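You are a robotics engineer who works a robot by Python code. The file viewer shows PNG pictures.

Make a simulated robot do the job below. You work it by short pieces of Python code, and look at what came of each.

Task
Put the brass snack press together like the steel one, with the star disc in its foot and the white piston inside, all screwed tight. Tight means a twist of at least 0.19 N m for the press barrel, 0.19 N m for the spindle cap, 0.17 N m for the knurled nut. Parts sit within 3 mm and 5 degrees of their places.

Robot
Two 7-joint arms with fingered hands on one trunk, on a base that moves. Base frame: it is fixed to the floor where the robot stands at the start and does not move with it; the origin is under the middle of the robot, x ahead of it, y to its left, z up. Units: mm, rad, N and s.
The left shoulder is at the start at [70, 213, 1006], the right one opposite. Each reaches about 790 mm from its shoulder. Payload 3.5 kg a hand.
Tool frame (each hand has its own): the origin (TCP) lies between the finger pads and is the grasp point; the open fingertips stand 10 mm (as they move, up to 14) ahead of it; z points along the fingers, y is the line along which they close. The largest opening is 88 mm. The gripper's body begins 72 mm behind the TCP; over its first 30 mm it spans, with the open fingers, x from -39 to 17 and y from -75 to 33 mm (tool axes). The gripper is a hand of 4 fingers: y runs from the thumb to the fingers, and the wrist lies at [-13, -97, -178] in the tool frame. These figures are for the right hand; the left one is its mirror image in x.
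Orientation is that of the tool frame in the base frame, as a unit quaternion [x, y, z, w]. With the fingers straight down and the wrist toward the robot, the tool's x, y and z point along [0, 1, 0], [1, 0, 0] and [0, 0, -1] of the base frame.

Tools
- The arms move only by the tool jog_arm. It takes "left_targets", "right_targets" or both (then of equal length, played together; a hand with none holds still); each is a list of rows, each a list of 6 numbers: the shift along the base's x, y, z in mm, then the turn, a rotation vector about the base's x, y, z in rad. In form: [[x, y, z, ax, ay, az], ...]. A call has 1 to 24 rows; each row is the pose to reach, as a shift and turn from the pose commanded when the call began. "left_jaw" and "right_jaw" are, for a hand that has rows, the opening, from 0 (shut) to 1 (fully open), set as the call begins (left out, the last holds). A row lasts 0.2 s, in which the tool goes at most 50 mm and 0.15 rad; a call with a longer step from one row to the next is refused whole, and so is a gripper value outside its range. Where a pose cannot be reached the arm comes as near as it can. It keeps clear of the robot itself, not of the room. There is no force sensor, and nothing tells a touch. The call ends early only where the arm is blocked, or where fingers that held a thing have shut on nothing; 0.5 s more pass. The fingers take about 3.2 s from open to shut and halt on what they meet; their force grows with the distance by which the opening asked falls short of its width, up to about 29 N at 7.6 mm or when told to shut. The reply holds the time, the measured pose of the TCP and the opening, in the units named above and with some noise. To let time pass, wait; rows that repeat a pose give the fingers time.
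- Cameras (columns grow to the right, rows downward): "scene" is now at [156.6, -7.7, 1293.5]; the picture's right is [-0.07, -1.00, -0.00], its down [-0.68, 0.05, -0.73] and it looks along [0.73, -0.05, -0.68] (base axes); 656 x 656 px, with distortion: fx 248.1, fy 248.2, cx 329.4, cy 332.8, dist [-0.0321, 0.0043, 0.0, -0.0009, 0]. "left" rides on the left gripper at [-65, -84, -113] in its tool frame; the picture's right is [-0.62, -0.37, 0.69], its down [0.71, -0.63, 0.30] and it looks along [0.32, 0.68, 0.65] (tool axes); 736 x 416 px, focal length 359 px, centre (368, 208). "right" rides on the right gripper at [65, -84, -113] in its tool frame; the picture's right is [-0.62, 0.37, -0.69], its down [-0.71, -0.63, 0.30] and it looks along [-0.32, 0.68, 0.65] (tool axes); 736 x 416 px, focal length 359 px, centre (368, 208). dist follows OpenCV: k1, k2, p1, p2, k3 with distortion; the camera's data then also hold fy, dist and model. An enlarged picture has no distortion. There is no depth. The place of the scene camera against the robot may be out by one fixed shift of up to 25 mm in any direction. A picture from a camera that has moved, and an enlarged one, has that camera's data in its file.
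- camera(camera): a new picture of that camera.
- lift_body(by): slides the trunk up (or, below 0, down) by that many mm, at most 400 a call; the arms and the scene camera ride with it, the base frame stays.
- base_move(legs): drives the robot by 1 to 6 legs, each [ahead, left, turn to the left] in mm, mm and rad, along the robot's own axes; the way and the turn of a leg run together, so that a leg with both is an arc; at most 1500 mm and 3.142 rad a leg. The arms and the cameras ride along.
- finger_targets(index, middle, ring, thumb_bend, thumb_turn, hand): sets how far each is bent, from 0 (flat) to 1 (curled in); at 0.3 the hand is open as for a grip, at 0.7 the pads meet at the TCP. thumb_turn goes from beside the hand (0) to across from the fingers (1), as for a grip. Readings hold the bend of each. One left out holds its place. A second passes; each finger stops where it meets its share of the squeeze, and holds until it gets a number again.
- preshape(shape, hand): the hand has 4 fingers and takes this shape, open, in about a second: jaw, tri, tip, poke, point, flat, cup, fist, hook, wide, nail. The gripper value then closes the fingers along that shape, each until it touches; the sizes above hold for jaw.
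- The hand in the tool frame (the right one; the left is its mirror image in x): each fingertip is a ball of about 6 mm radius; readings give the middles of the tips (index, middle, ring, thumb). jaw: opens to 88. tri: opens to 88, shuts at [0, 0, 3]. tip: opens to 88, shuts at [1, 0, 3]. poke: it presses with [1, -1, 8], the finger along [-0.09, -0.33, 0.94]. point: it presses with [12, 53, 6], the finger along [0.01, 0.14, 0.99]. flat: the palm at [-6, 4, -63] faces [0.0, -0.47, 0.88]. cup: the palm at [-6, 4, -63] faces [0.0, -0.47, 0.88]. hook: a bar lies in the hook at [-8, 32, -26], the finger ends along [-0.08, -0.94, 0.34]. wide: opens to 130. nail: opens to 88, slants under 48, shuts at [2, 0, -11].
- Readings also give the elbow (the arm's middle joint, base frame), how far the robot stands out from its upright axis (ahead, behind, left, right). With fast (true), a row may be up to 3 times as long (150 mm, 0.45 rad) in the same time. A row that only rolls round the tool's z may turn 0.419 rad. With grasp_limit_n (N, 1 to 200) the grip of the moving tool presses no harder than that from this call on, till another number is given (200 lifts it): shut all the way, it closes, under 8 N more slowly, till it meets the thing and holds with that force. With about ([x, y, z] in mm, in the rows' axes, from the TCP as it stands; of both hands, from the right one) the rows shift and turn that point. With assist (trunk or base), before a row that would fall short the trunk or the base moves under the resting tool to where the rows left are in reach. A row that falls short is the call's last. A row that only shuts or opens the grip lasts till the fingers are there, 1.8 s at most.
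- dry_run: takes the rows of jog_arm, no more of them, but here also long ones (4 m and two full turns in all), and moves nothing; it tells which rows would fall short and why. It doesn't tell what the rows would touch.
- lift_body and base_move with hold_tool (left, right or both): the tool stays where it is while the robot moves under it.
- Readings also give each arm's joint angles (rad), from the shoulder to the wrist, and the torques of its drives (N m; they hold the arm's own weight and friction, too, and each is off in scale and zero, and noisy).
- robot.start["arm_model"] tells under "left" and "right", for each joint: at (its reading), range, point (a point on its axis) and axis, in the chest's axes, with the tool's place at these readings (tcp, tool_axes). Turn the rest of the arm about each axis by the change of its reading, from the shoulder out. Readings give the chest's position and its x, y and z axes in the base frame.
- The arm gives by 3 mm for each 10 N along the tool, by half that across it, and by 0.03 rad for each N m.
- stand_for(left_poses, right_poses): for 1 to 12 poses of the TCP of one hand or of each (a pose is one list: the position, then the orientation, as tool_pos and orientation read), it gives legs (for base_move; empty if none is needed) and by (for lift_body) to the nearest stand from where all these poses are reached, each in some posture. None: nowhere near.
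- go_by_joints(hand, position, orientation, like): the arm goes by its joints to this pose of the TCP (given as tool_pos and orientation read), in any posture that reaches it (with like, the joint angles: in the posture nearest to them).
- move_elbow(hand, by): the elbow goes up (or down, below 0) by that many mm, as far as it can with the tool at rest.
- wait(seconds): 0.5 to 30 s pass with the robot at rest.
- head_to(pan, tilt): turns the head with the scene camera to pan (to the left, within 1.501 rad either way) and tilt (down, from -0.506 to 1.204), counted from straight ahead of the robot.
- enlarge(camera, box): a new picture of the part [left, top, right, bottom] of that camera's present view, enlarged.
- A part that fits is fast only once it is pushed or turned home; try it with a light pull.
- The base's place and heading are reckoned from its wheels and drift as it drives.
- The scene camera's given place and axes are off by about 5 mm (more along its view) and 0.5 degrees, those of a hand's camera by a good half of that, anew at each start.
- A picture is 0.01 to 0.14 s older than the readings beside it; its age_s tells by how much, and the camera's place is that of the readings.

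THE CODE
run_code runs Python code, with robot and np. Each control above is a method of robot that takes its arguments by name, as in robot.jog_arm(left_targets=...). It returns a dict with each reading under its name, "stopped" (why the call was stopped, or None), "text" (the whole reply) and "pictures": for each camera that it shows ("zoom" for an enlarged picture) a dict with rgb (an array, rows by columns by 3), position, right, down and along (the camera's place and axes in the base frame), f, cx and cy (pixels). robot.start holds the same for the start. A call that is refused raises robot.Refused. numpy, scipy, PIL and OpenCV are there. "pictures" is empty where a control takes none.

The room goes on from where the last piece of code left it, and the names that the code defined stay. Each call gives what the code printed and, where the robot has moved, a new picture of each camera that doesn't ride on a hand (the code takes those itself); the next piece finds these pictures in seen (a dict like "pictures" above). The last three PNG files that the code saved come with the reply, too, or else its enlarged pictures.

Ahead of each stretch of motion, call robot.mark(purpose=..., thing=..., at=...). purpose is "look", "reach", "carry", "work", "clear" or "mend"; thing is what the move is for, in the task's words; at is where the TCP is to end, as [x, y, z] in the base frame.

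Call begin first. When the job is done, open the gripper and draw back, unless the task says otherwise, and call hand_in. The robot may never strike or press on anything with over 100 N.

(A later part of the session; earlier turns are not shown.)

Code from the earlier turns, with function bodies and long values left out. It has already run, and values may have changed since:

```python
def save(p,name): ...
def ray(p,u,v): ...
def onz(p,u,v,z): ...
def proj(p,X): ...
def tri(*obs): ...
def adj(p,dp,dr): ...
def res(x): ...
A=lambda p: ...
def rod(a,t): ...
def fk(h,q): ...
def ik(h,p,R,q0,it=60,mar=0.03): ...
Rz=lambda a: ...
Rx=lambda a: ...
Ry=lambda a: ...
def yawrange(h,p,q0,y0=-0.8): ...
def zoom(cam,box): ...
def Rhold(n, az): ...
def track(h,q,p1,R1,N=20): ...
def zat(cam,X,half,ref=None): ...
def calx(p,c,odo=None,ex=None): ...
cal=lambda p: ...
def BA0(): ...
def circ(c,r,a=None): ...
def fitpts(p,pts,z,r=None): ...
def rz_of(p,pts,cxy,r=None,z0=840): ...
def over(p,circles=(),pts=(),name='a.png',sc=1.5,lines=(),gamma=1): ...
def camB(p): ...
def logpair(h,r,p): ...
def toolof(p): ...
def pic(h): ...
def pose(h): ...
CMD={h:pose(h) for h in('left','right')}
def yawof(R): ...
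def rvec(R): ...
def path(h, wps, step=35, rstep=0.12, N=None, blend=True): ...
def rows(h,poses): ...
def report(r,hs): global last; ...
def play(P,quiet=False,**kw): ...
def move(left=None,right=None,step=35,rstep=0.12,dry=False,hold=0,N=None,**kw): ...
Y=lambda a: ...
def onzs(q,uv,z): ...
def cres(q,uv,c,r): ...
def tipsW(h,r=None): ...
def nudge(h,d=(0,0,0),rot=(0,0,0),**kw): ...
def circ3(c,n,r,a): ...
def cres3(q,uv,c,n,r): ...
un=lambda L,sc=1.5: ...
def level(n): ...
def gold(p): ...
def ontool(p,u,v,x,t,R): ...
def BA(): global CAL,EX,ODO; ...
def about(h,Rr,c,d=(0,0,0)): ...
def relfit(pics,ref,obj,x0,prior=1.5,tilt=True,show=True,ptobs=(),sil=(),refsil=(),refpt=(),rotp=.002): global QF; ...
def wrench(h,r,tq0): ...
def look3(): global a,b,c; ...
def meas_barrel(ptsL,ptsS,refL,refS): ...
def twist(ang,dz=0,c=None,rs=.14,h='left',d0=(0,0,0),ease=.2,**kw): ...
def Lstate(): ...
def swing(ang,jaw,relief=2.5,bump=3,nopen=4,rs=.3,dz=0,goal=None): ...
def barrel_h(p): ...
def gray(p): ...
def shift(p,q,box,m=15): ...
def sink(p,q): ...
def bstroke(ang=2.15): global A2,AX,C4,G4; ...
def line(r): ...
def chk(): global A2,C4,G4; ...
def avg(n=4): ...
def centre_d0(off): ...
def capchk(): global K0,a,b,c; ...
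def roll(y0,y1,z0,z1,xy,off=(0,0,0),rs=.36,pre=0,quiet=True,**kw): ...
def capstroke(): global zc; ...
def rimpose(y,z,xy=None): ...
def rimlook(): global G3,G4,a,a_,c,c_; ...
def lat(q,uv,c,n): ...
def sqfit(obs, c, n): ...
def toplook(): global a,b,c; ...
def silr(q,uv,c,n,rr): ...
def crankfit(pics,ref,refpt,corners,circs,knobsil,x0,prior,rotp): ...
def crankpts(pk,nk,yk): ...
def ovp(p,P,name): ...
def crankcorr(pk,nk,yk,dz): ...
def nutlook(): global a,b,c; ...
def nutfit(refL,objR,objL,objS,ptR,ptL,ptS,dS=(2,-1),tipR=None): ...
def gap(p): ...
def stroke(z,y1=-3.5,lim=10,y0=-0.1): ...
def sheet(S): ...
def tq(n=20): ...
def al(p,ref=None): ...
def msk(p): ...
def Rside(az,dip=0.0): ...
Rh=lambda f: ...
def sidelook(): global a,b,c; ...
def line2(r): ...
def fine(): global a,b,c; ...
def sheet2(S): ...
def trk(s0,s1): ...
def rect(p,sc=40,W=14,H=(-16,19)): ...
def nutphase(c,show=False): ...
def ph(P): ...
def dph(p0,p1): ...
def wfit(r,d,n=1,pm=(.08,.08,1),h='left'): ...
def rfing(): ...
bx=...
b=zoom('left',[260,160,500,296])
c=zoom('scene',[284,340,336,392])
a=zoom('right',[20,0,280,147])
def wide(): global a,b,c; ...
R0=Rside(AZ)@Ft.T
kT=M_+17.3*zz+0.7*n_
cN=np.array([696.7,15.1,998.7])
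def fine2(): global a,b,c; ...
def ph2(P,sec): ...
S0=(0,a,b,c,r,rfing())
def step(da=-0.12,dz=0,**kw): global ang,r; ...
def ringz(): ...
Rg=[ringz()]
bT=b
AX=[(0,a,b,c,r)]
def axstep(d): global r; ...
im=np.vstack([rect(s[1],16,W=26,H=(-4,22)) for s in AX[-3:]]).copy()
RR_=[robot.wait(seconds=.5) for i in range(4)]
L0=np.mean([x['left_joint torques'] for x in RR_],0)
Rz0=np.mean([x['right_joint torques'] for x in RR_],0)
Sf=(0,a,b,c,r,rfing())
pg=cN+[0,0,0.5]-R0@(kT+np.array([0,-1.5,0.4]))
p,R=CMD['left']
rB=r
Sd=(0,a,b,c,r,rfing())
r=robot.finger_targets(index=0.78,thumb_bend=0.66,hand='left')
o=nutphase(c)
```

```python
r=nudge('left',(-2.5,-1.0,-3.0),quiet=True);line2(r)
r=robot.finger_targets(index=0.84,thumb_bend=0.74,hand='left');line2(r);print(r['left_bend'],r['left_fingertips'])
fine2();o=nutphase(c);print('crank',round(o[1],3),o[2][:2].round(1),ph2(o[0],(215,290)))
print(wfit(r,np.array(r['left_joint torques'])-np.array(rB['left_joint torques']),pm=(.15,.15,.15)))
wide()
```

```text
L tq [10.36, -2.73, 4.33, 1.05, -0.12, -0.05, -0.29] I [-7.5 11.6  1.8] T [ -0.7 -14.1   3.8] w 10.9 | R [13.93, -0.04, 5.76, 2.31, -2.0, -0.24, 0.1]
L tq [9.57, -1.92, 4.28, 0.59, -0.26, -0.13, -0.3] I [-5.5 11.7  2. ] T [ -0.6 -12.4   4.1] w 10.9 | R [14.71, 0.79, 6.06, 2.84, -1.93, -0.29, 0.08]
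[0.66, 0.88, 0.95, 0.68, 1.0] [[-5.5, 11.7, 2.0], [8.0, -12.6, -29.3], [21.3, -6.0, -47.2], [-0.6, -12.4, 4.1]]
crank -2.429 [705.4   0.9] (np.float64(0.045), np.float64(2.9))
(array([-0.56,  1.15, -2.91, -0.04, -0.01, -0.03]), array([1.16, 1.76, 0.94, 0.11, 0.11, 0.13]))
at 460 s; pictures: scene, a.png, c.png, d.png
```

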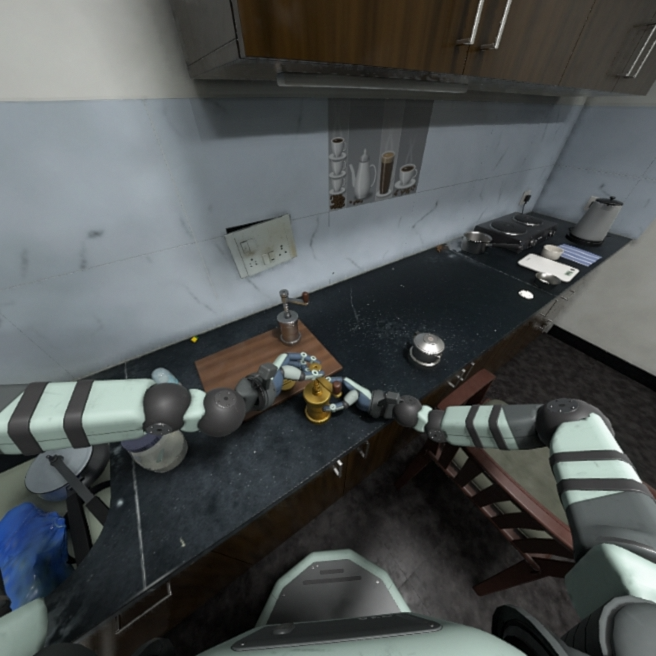

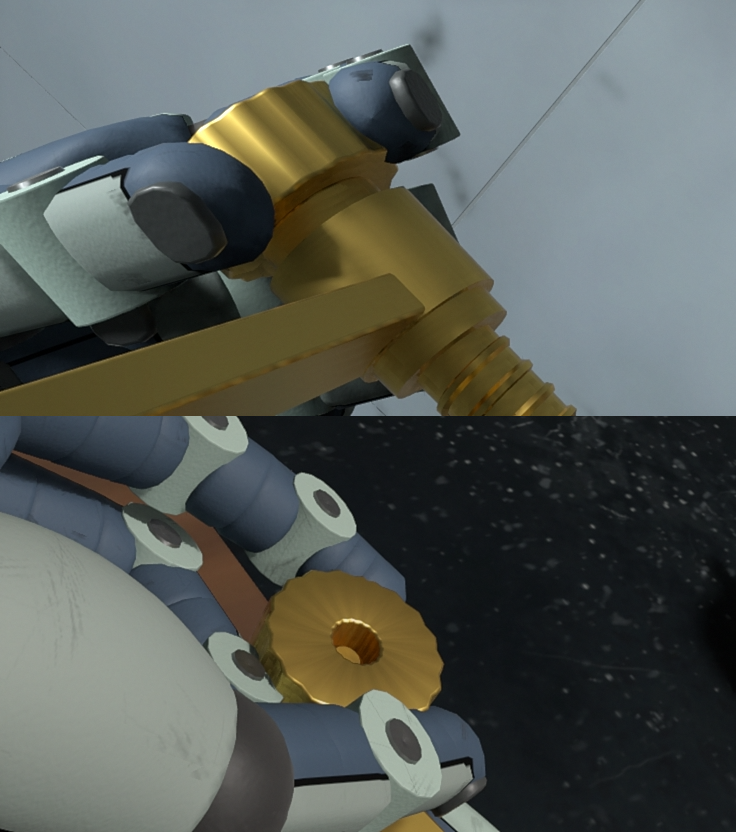

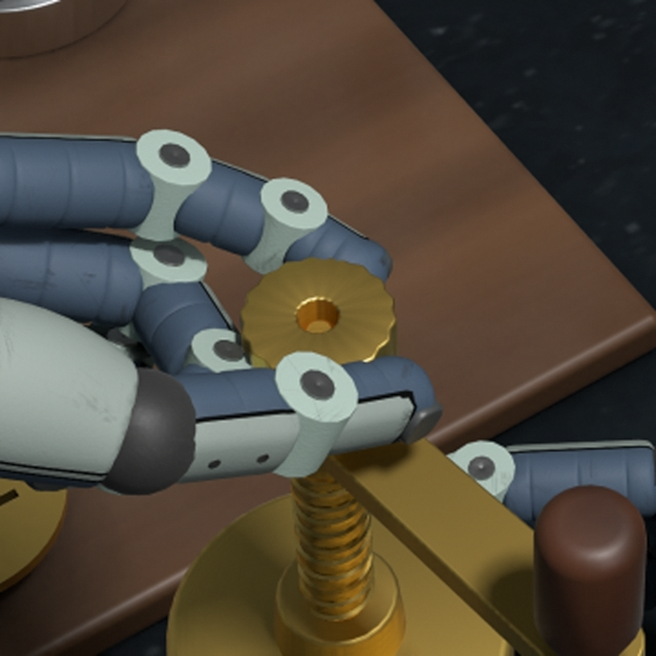

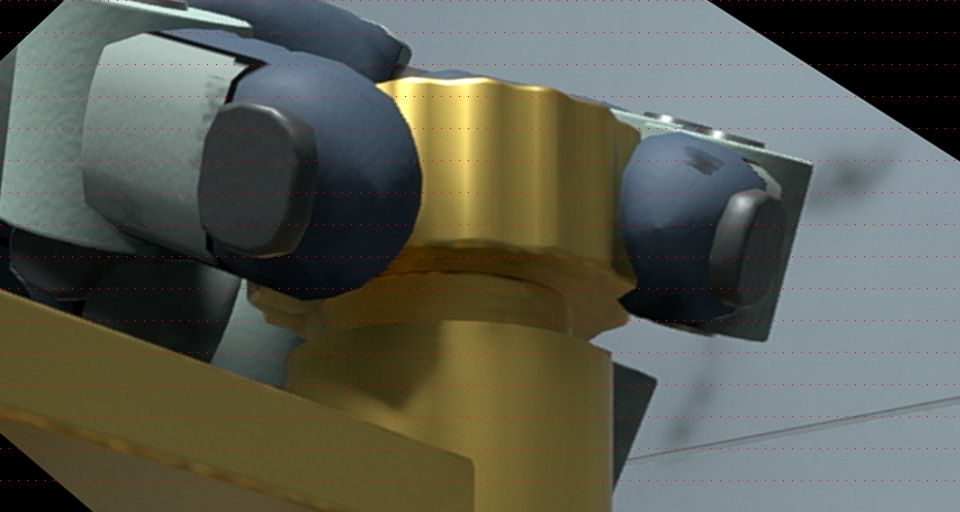

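```python
r=robot.finger_targets(middle=0.84,hand='left');line2(r);print(r['left_bend'],r['left_fingertips'])
fine2();o=nutphase(c);print('crank',round(o[1],3),o[2][:2].round(1),ph2(o[0],(215,290)))
S0=(0,a,b,c,r,rfing());S=[S0];ALL4=[S0];ang=0
cN=np.array([696.4,15.8,998.7])
robot.mark(purpose='work',thing='knurled nut',at=[float(v) for v in CMD['left'][0]])
def step(da=-0.12,dz=0,**kw):
    global ang,r
    r=twist(da,dz,cN,rs=.145,ease=0,quiet=True,**kw);ang+=da;line2(r);fine2();S.append((ang,a,b,c,r,rfing()));ALL4.append(S[-1])
    h=shift(S0[2],b,(330,140,460,260),40);o=nutphase(c)
    print('   ang',round(ang,2),'knurl',float(ph2(o[0],(215,290))[0]),'crank',round(o[1],3),o[2][:2].round(1),h,[tuple(float(v) for v in shift(Sd[5],S[-1][5],bx[k],10)[:2]) for k in('thumbDIP','idxDIP','bg2')],r['left_fingertips'][1])
    T=np.array(r['left_fingertips']);return T[0,1]-T[3,1]>19 and np.hypot(*(o[2][:2]-[705.6,0.8]))<3.0
if np.hypot(*(o[2][:2]-[705.6,0.8]))<3.0:
    for i in range(2):
        if not step():break
sheet2(S[-4:])
im=np.vstack([rect(s[1],16,W=26,H=(-4,22)) for s in S[-3:]]).copy()
for v in range(0,im.shape[0],32):im[v,::9]=(255,0,0)
save(im,'e.png')
```

```text
L tq [9.98, -2.71, 3.62, 0.34, 0.21, 0.23, -0.19] I [-5.9 13.7  2.3] T [ -2.  -11.6   4.5] w 11.2 | R [14.25, -0.03, 5.69, 2.83, -1.95, -0.39, 0.05]
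[0.64, 0.87, 0.95, 0.69, 1.0] [[-5.9, 13.7, 2.3], [6.6, -13.4, -26.0], [21.3, -6.0, -47.2], [-2.0, -11.6, 4.5]]
crank -2.421 [706.3   0.5] (np.float64(0.055), np.float64(2.9))
L tq [10.05, -2.06, 4.09, 0.42, -0.26, 0.18, -0.33] I [-6.  15.6  2.8] T [ -1.2 -11.3   4.6] w 11.3 | R [14.11, 0.17, 5.34, 3.57, -1.81, -0.58, 0.0]
   ang -0.12 knurl 0.023 crank -2.445 [707.8   0.2] [ -5.22 -10.69   0.96] [(-0.07, -1.52), (0.16, -0.1), (-0.85, 0.48)] [8.8, -13.0, -26.9]
L tq [10.52, -2.14, 4.27, 0.44, -0.2, 0.16, -0.31] I [-6.  15.6  2.8] T [ -1.2 -11.3   4.6] w 11.3 | R [13.54, -0.32, 5.08, 4.0, -1.76, -0.79, -0.05]
   ang -0.24 knurl -0.024 crank -2.476 [708.6   0.3] [ -6.77 -18.81   0.91] [(-0.19, -2.06), (0.91, -0.78), (-3.07, 2.79)] [8.8, -13.0, -26.9]
at 463 s; pictures: scene, a.png, e.png
```

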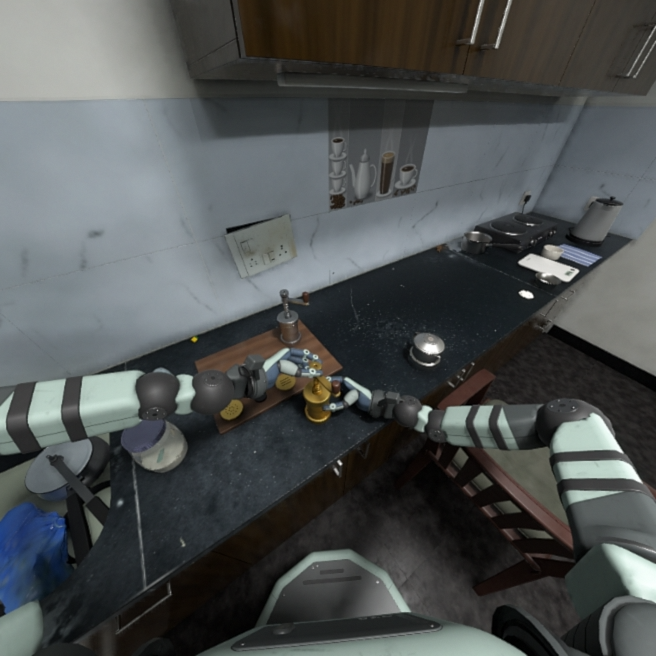

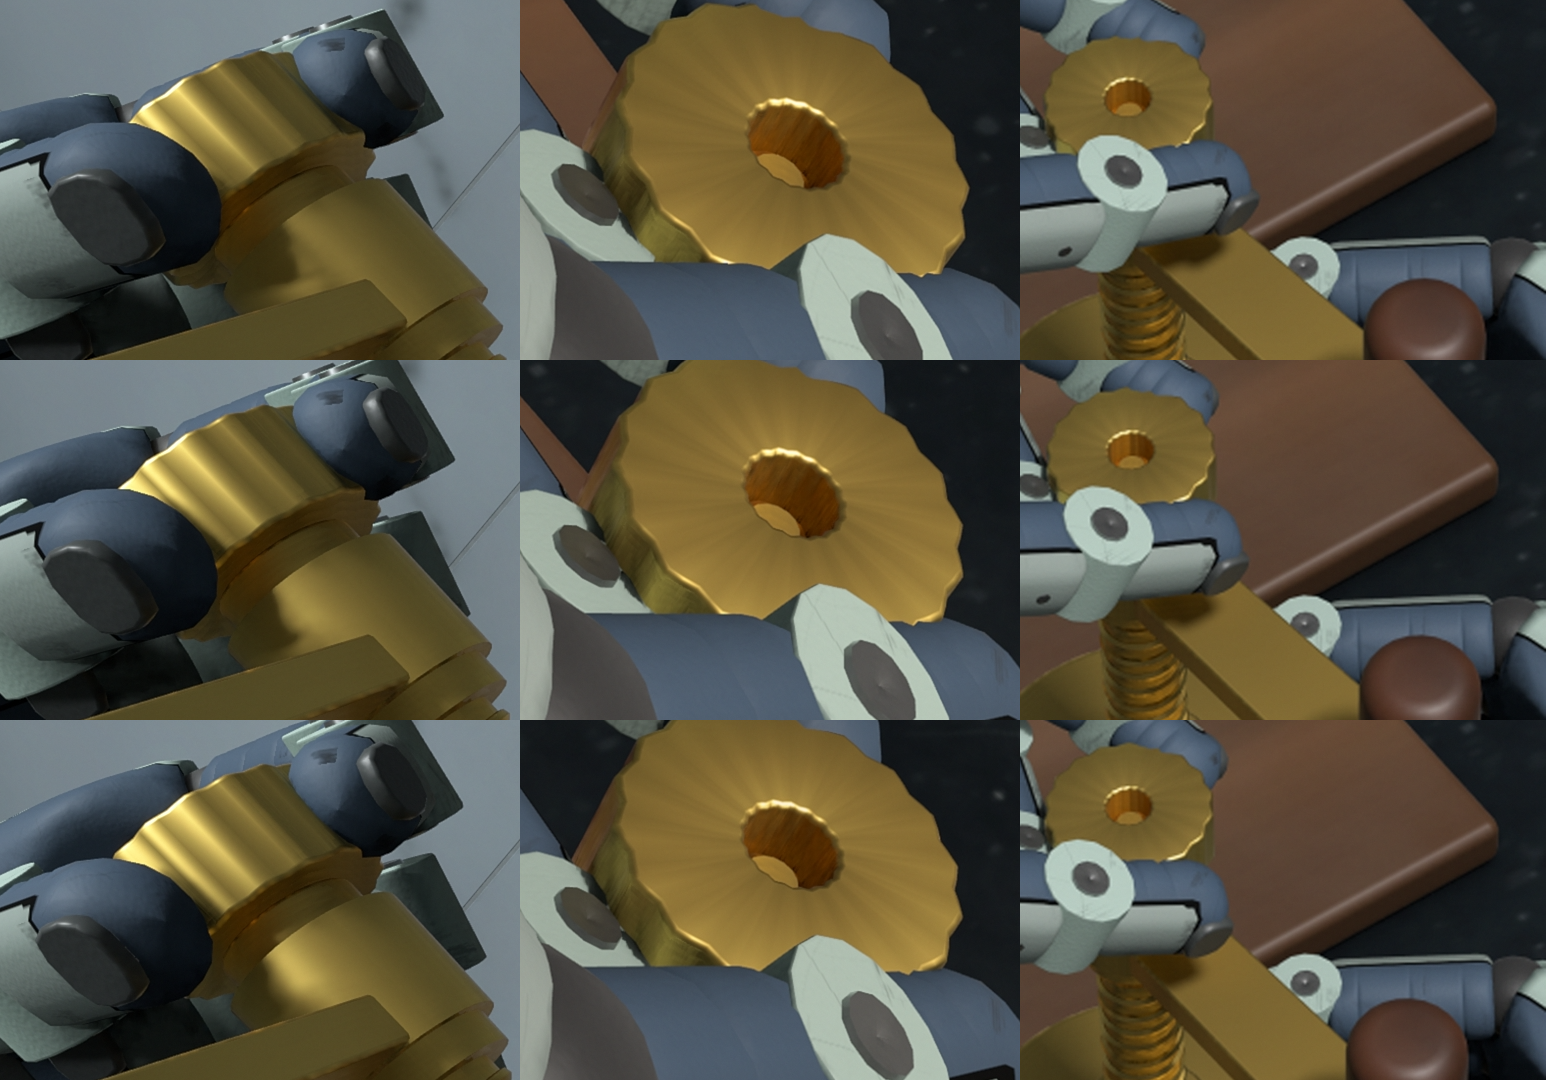

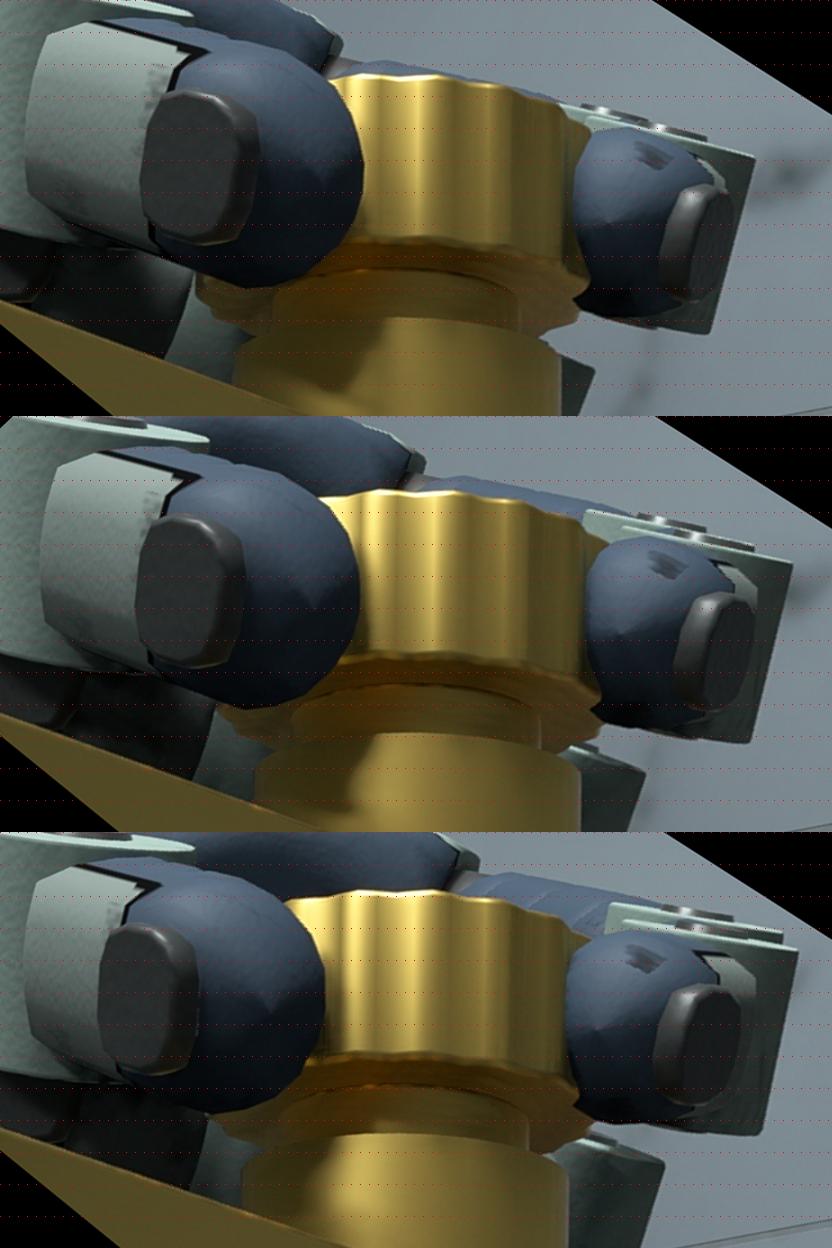

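```python
S=S[-1:]
for i in range(3):
    o=nutphase(c);e=np.clip(np.array([706.0,0.8])-o[2][:2],-2.6,2.6)
    if not step(d0=(e[0],e[1],0)):break
sheet2(S[-4:])
im=np.vstack([rect(s[1],16,W=26,H=(-4,22)) for s in S[-3:]]).copy()
for v in range(0,im.shape[0],32):im[v,::9]=(255,0,0)
save(im,'e.png')
for s in ALL4:print(wfit(s[4],np.array(s[4]['right_joint torques'])-np.array([14.25,0.56,5.83,2.6,-1.94,-0.27,0.09]),1.5,pm=(.15,.15,.5),h='right'))
```

```text
L tq [10.16, -2.31, 4.63, 0.7, -0.42, -0.12, -0.38] I [-6.5 16.4  3.2] T [ -1.6 -10.1   4.2] w 11.6 | R [13.91, 0.42, 4.87, 3.8, -1.65, -0.75, 0.05]
   ang -0.36 knurl -0.082 crank -2.489 [707.3   0.9] [ -7.79 -26.98   0.9 ] [(0.15, -1.5), (0.22, -0.15), (-3.06, 2.78)] [8.8, -13.0, -26.9]
L tq [10.52, -2.93, 4.64, 0.61, -0.25, -0.26, -0.39] I [-6.2 17.3  2.7] T [ -1.6 -10.1   4.2] w 11.6 | R [14.02, 0.5, 4.96, 3.54, -1.65, -0.59, 0.01]
   ang -0.48 knurl -0.126 crank -2.49 [706.8   1.5] [ -7.33 -33.96   0.9 ] [(0.06, -1.19), (0.15, -0.2), (-3.03, 2.79)] [8.8, -13.0, -26.9]
L tq [10.86, -3.99, 5.05, 1.65, -0.46, -0.43, -0.38] I [-6.3 17.2  3.2] T [ -1.6 -10.1   4.2] w 12.6 | R [14.15, 0.4, 4.85, 3.42, -1.61, -0.61, 0.03]
   ang -0.6 knurl -0.13 crank -2.494 [706.2   0.7] [ -3.82 -40.     0.86] [(0.21, -0.9), (-0.02, -0.33), (-3.05, 2.86)] [7.4, -12.5, -26.4]
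(array([-0.49,  0.58, -0.02,  0.01, -0.04, -0.  ]), array([0.91, 0.93, 0.56, 0.14, 0.05, 0.21]))
(array([-2.8 ,  0.43,  0.17, -0.07, -0.04, -0.21]), array([0.93, 0.93, 0.57, 0.14, 0.05, 0.22]))
(array([-4.26,  0.77,  0.01, -0.04, -0.07, -0.3 ]), array([0.94, 0.94, 0.57, 0.14, 0.05, 0.22]))
(array([-3.89, -0.52, -0.02, -0.08,  0.03, -0.18]), array([0.94, 0.94, 0.57, 0.14, 0.05, 0.22]))
(array([-3.17, -0.26, -0.25, -0.09, -0.  , -0.2 ]), array([0.93, 0.94, 0.57, 0.14, 0.05, 0.22]))
(array([-2.76, -0.34, -0.42, -0.08,  0.01, -0.09]), array([0.93, 0.94, 0.57, 0.14, 0.05, 0.22]))
at 464 s; pictures: scene, a.png, e.png
```

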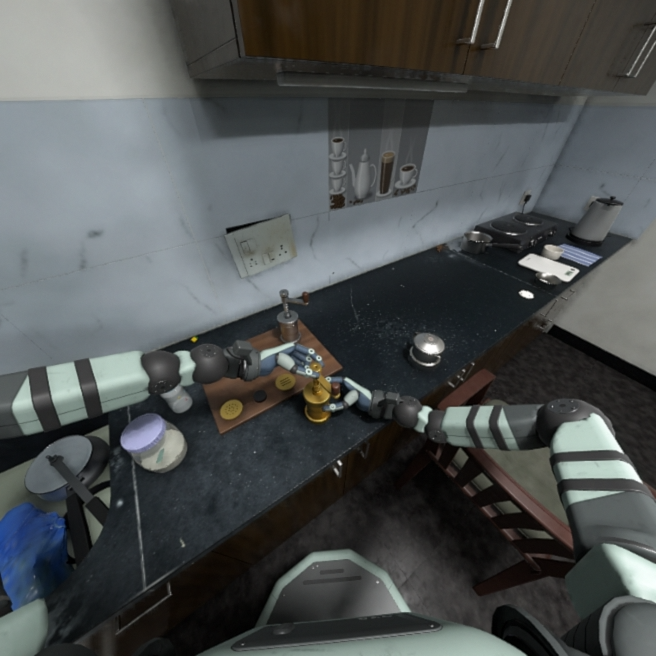

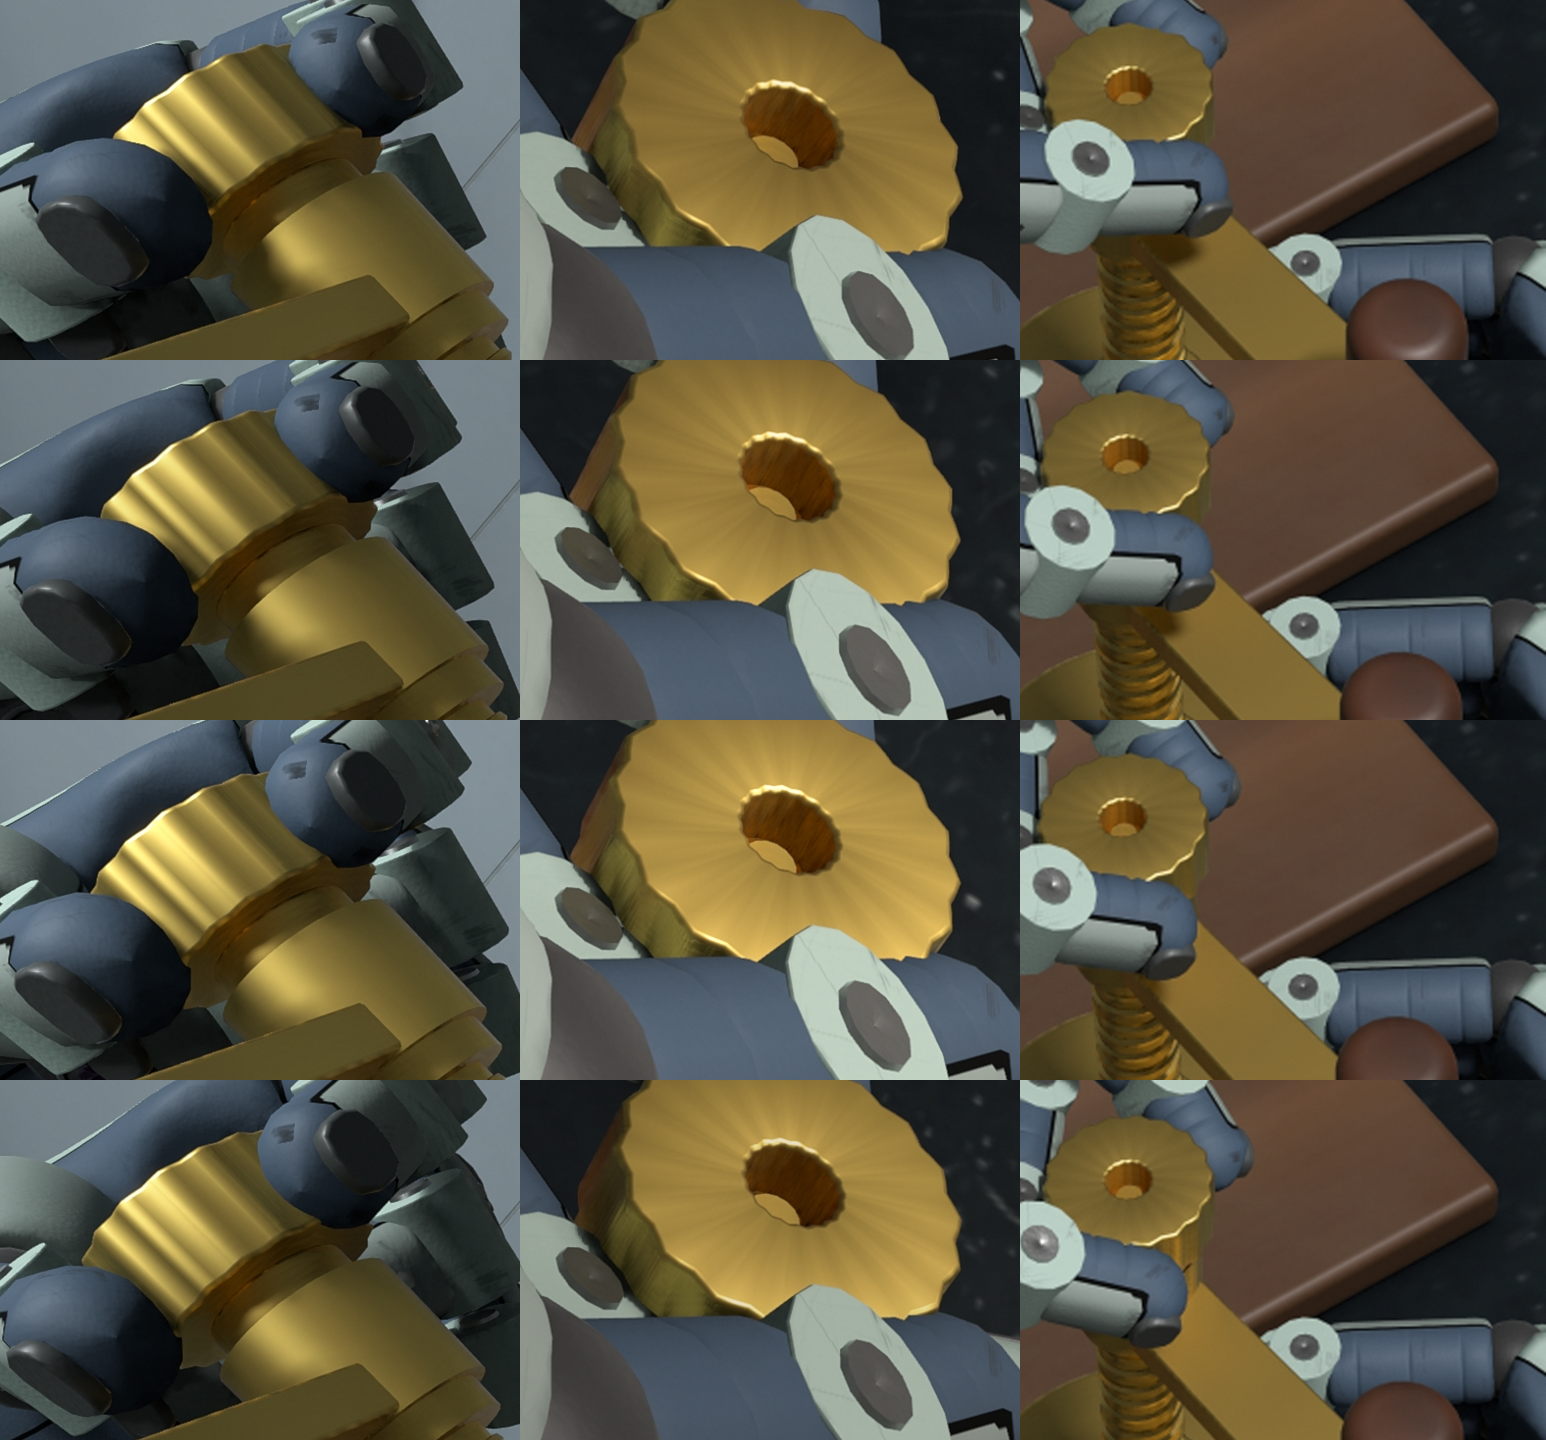

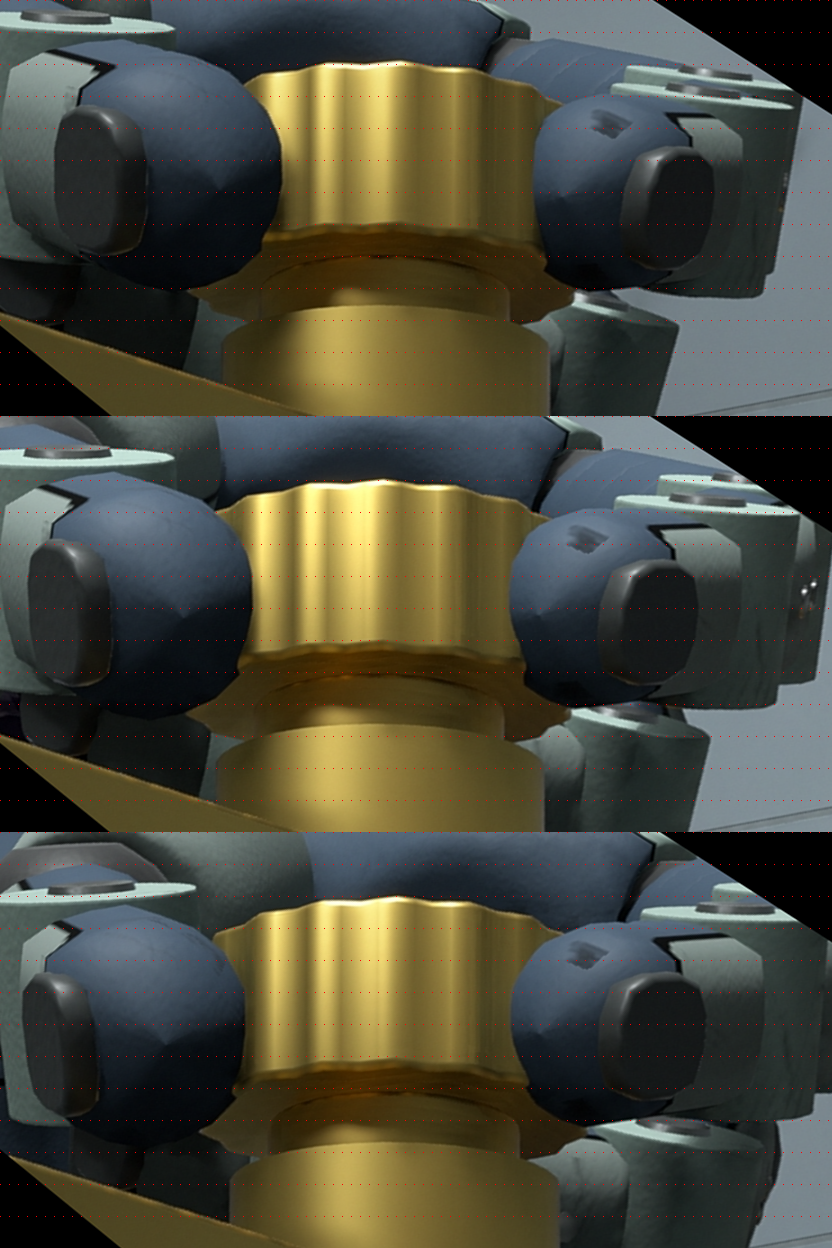

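```python
r=robot.finger_targets(index=0.9,thumb_bend=0.78,middle=0.81,hand='left');line2(r);print(r['left_bend'],r['left_fingertips'])
fine2();o=nutphase(c);print('crank',round(o[1],3),o[2][:2].round(1),ph2(o[0],(215,290)))
S0=(ang,a,b,c,r,rfing());S=[S[-1],S0]
T=np.array(r['left_fingertips'])
if np.hypot(*(o[2][:2]-[705.8,0.8]))<3.0 and T[0,1]-T[3,1]>19:
    for i in range(2):
        o=nutphase(c);e=np.clip(np.array([706.0,0.8])-o[2][:2],-2.6,2.6)
        if not step(d0=(e[0],e[1],1.5 if i==0 else 0.3)):break
sheet2(S[-4:])
im=np.vstack([rect(s[1],16,W=26,H=(-4,22)) for s in S[-3:]]).copy()
for v in range(0,im.shape[0],32):im[v,::9]=(255,0,0)
save(im,'e.png')
```

```text
L tq [12.06, -2.38, 5.51, 0.04, -0.73, 0.11, -0.22] I [-7.1 22.6  5.4] T [-4.3 -4.   1. ] w 13.0 | R [13.44, -0.51, 4.59, 4.26, -1.39, -0.84, -0.02]
[0.51, 0.83, 0.95, 0.74, 0.99] [[-7.1, 22.6, 5.4], [6.6, -8.8, -21.4], [21.3, -6.0, -47.2], [-4.3, -4.0, 1.0]]
crank -2.468 [710.8  -2.7] (np.float64(-0.101), np.float64(2.7))
at 465 s; pictures: scene, a.png, e.png
```

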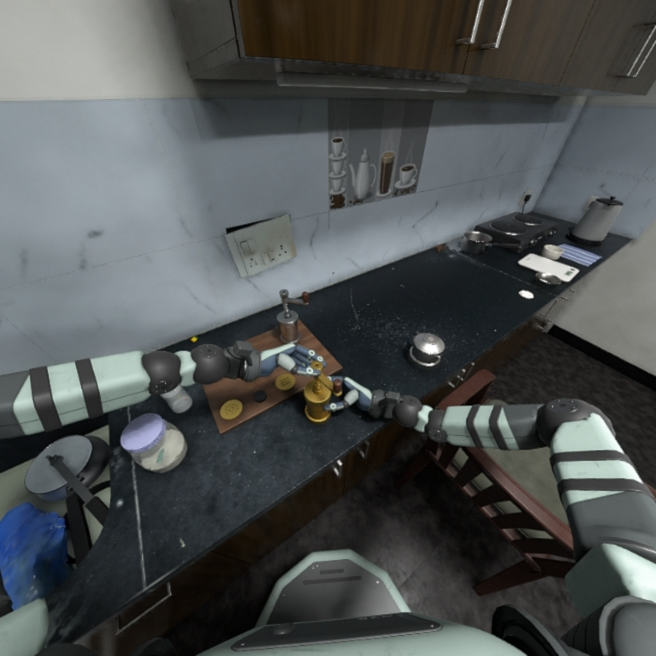

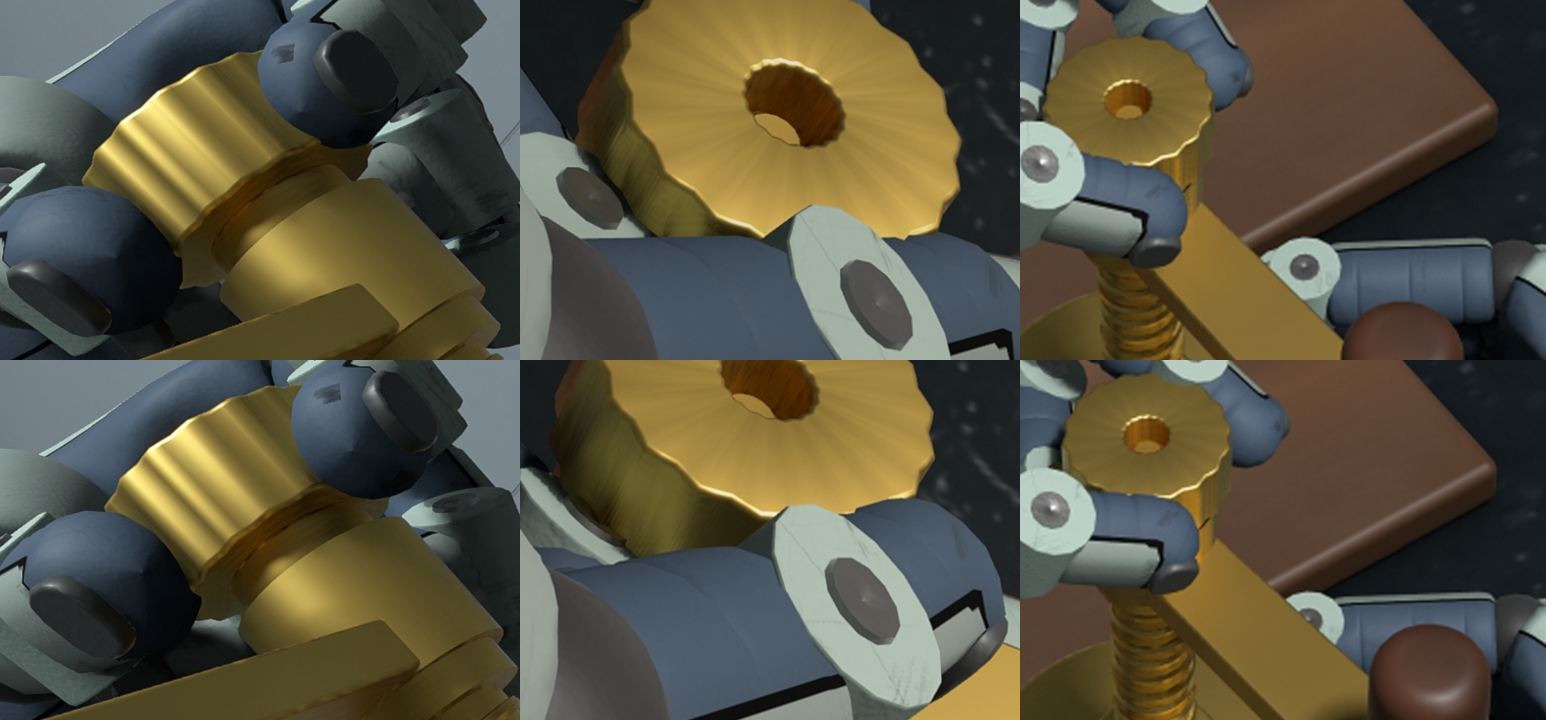

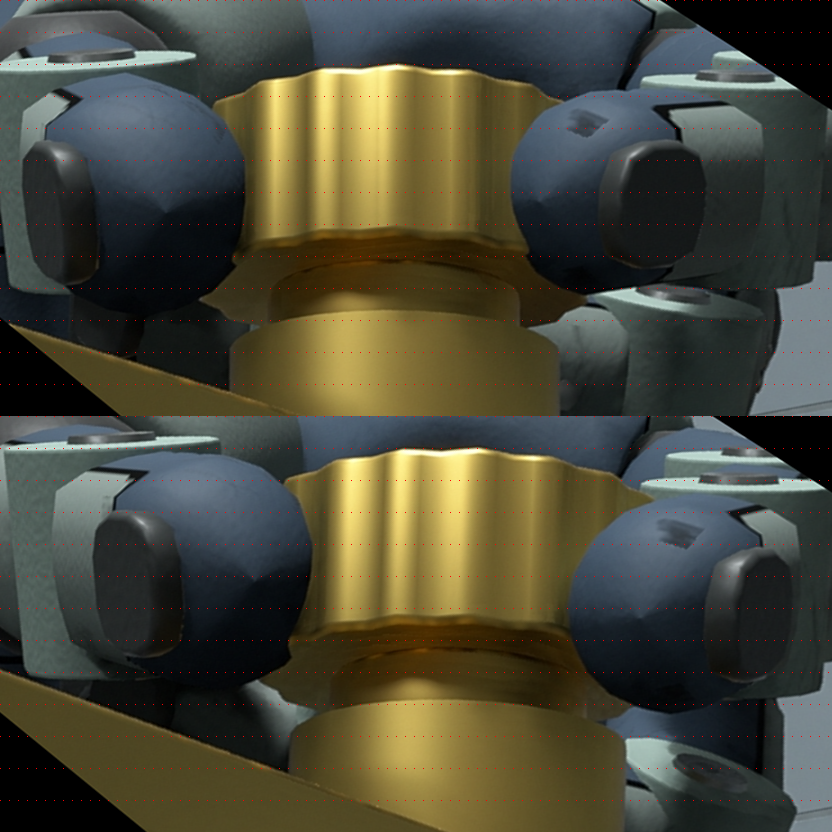

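```python
S=S[-1:]
for i in range(3):
    o=nutphase(c);e=np.clip(np.array([706.0,0.8])-o[2][:2],-4.6,4.6)
    if not step(d0=(e[0],e[1],1.2 if i==0 else 0.3)):break
sheet2(S[-4:])
im=np.vstack([rect(s[1],16,W=26,H=(-4,22)) for s in S[-3:]]).copy()
for v in range(0,im.shape[0],32):im[v,::9]=(255,0,0)
save(im,'e.png')
```

```text
L tq [15.68, -2.51, 8.48, 0.15, -2.25, -0.18, -0.15] I [-6.9 28.6  7.2] T [-3.5 -3.8  0.7] w 17.3 | R [13.34, 0.72, 4.7, 2.45, -1.29, -0.27, -0.02]
   ang -0.72 knurl -0.102 crank -2.47 [706.2  -0.9] [-4.81  9.23  0.71] [(0.74, 2.62), (0.06, 0.44), (-1.71, 1.95)] [7.1, -10.9, -18.4]
L tq [16.35, -1.55, 8.33, 0.51, -2.17, -0.19, -0.19] I [-6.9 28.6  7.2] T [-4.3 -3.2  0.3] w 17.0 | R [13.39, 0.42, 4.51, 2.0, -1.37, -0.02, 0.02]
   ang -0.84 knurl -0.091 crank -2.456 [705.1  -0.3] [-10.91  12.64   0.59] [(0.68, 2.72), (-0.71, 0.96), (-0.99, 0.41)] [7.0, -7.7, -16.2]
L tq [16.3, -2.58, 7.78, 0.71, -1.66, -0.3, -0.16] I [-6.9 28.6  7.2] T [-2.8 -4.6  1.3] w 17.3 | R [13.95, 0.74, 4.44, 2.39, -1.28, 0.05, 0.01]
   ang -0.96 knurl -0.101 crank -2.46 [705.1   0. ] [-16.96  22.27   0.53] [(0.42, 3.12), (-0.74, 1.02), (-2.51, 1.03)] [8.0, -5.9, -14.3]
at 468 s; pictures: scene, a.png, e.png
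```

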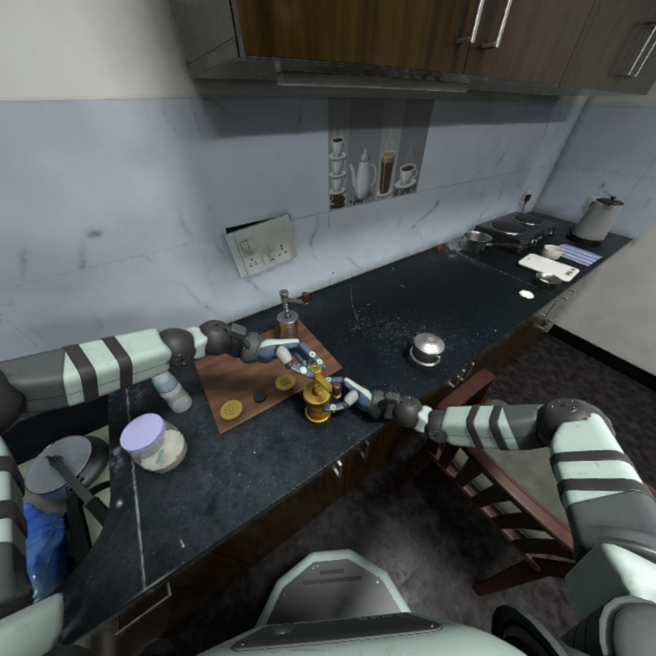

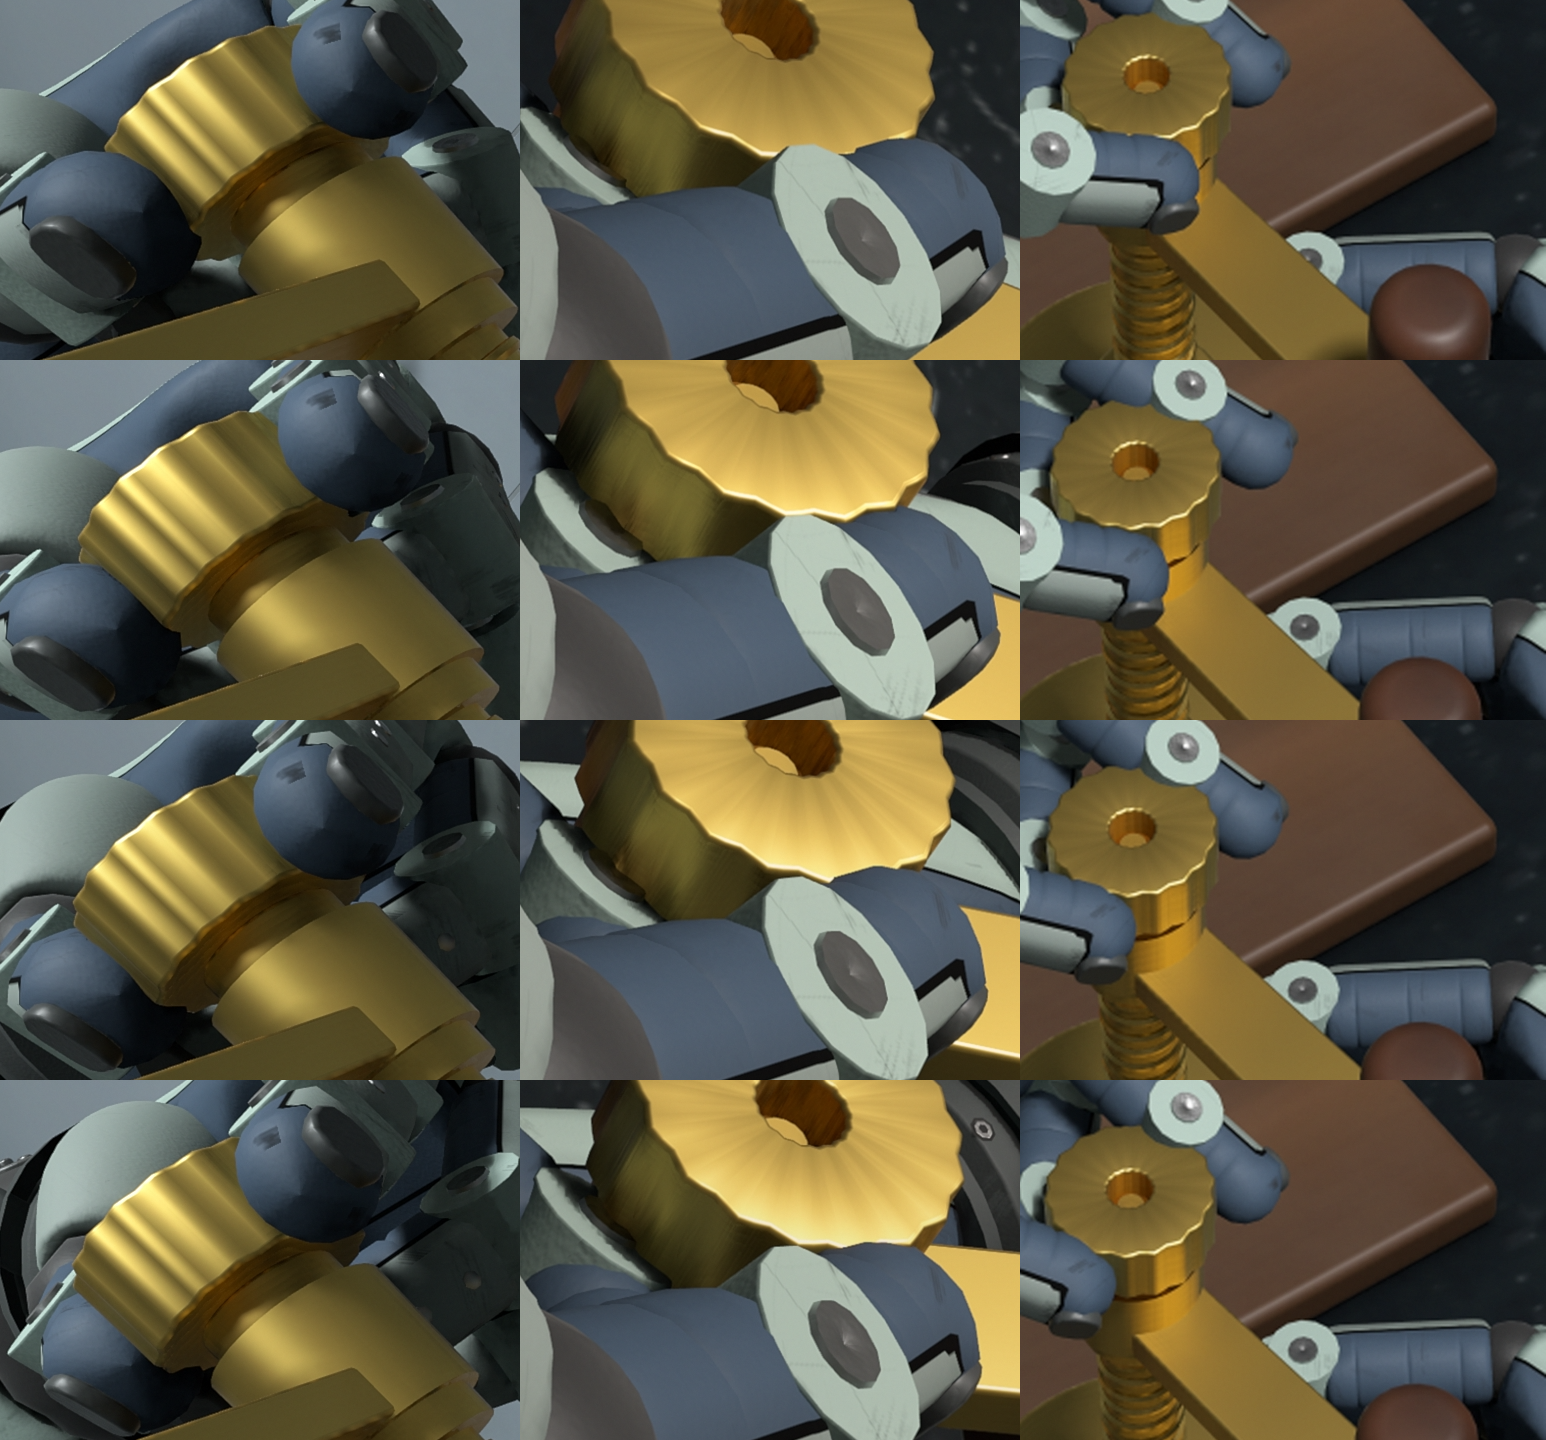

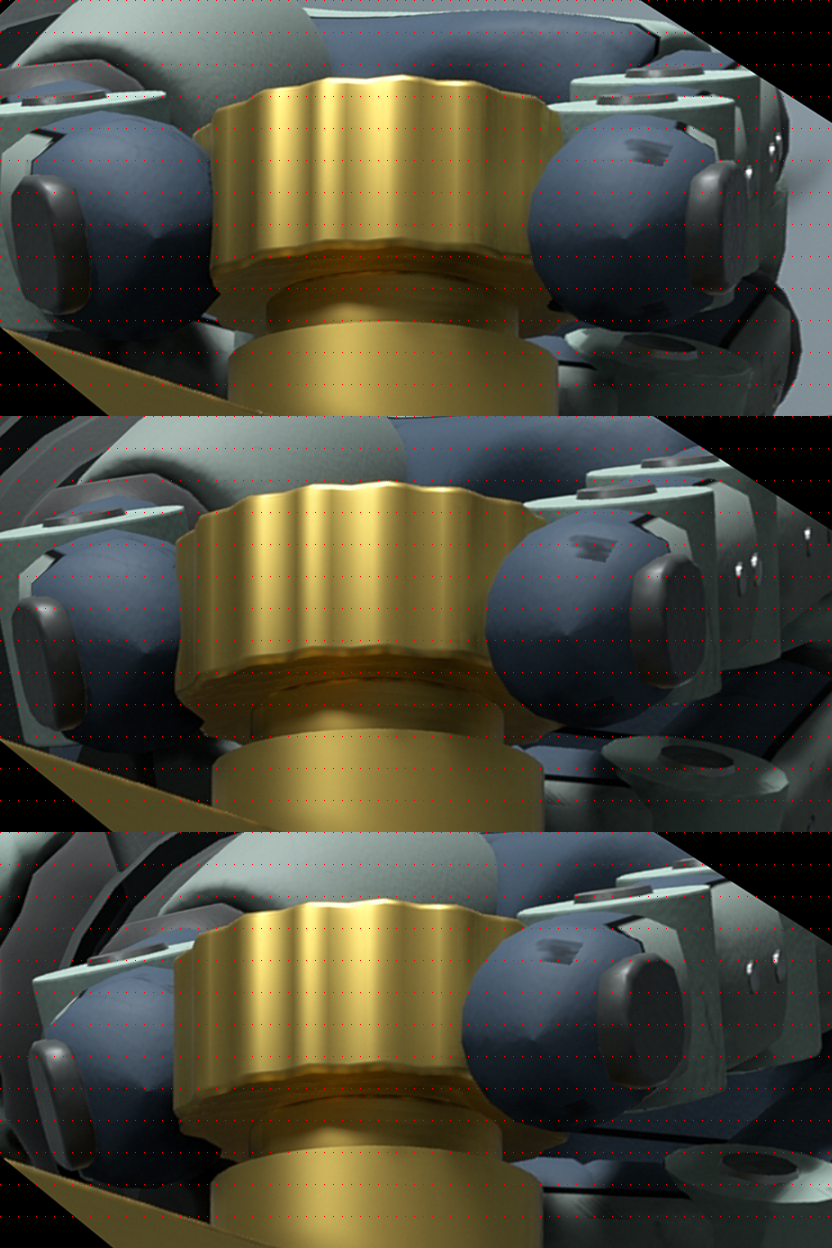

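```python
r=nudge('left',(0,0,-1),left_jaw=0.58,grasp_limit_n=10,hold=6);line2(r);print(r['left_fingertips'])
fine();o=nutphase(c);print('crank',round(o[1],3),o[2][:2].round(1),ph2(o[0],(215,290)))
wide()
```

```text
["left joints allow a turn about the tool's z of: [1.222, -2.269]"]
left t 470.9 pos [687.4  22.9 996. ] err [0.6 0.1 1.9] [-0.006 -0.001  0.003] yaw -0.73 w 60.2
   tips [[0.1, 35.6, 5.0], [6.4, -2.9, -39.1], [21.3, -6.0, -47.2], [-0.2, -32.9, 2.6]] bend [0.42, 0.93, 0.95, 0.44, 1.0]
   q [1.881, 0.709, 0.948, 1.644, -0.084, -0.768, -0.223] tq [14.5, -1.76, 6.18, -0.41, -0.9, -0.05, -0.2]
L tq [14.5, -1.76, 6.18, -0.41, -0.9, -0.05, -0.2] I [ 0.1 35.6  5. ] T [ -0.2 -32.9   2.6] w 60.2 | R [13.67, 1.03, 4.95, 2.29, -1.6, -0.21, 0.04]
[[0.1, 35.6, 5.0], [6.4, -2.9, -39.1], [21.3, -6.0, -47.2], [-0.2, -32.9, 2.6]]
crank -2.454 [705.5   1.5] (np.float64(-0.076), np.float64(2.9))
at 471 s; pictures: scene, a.png, c.png, d.png
```

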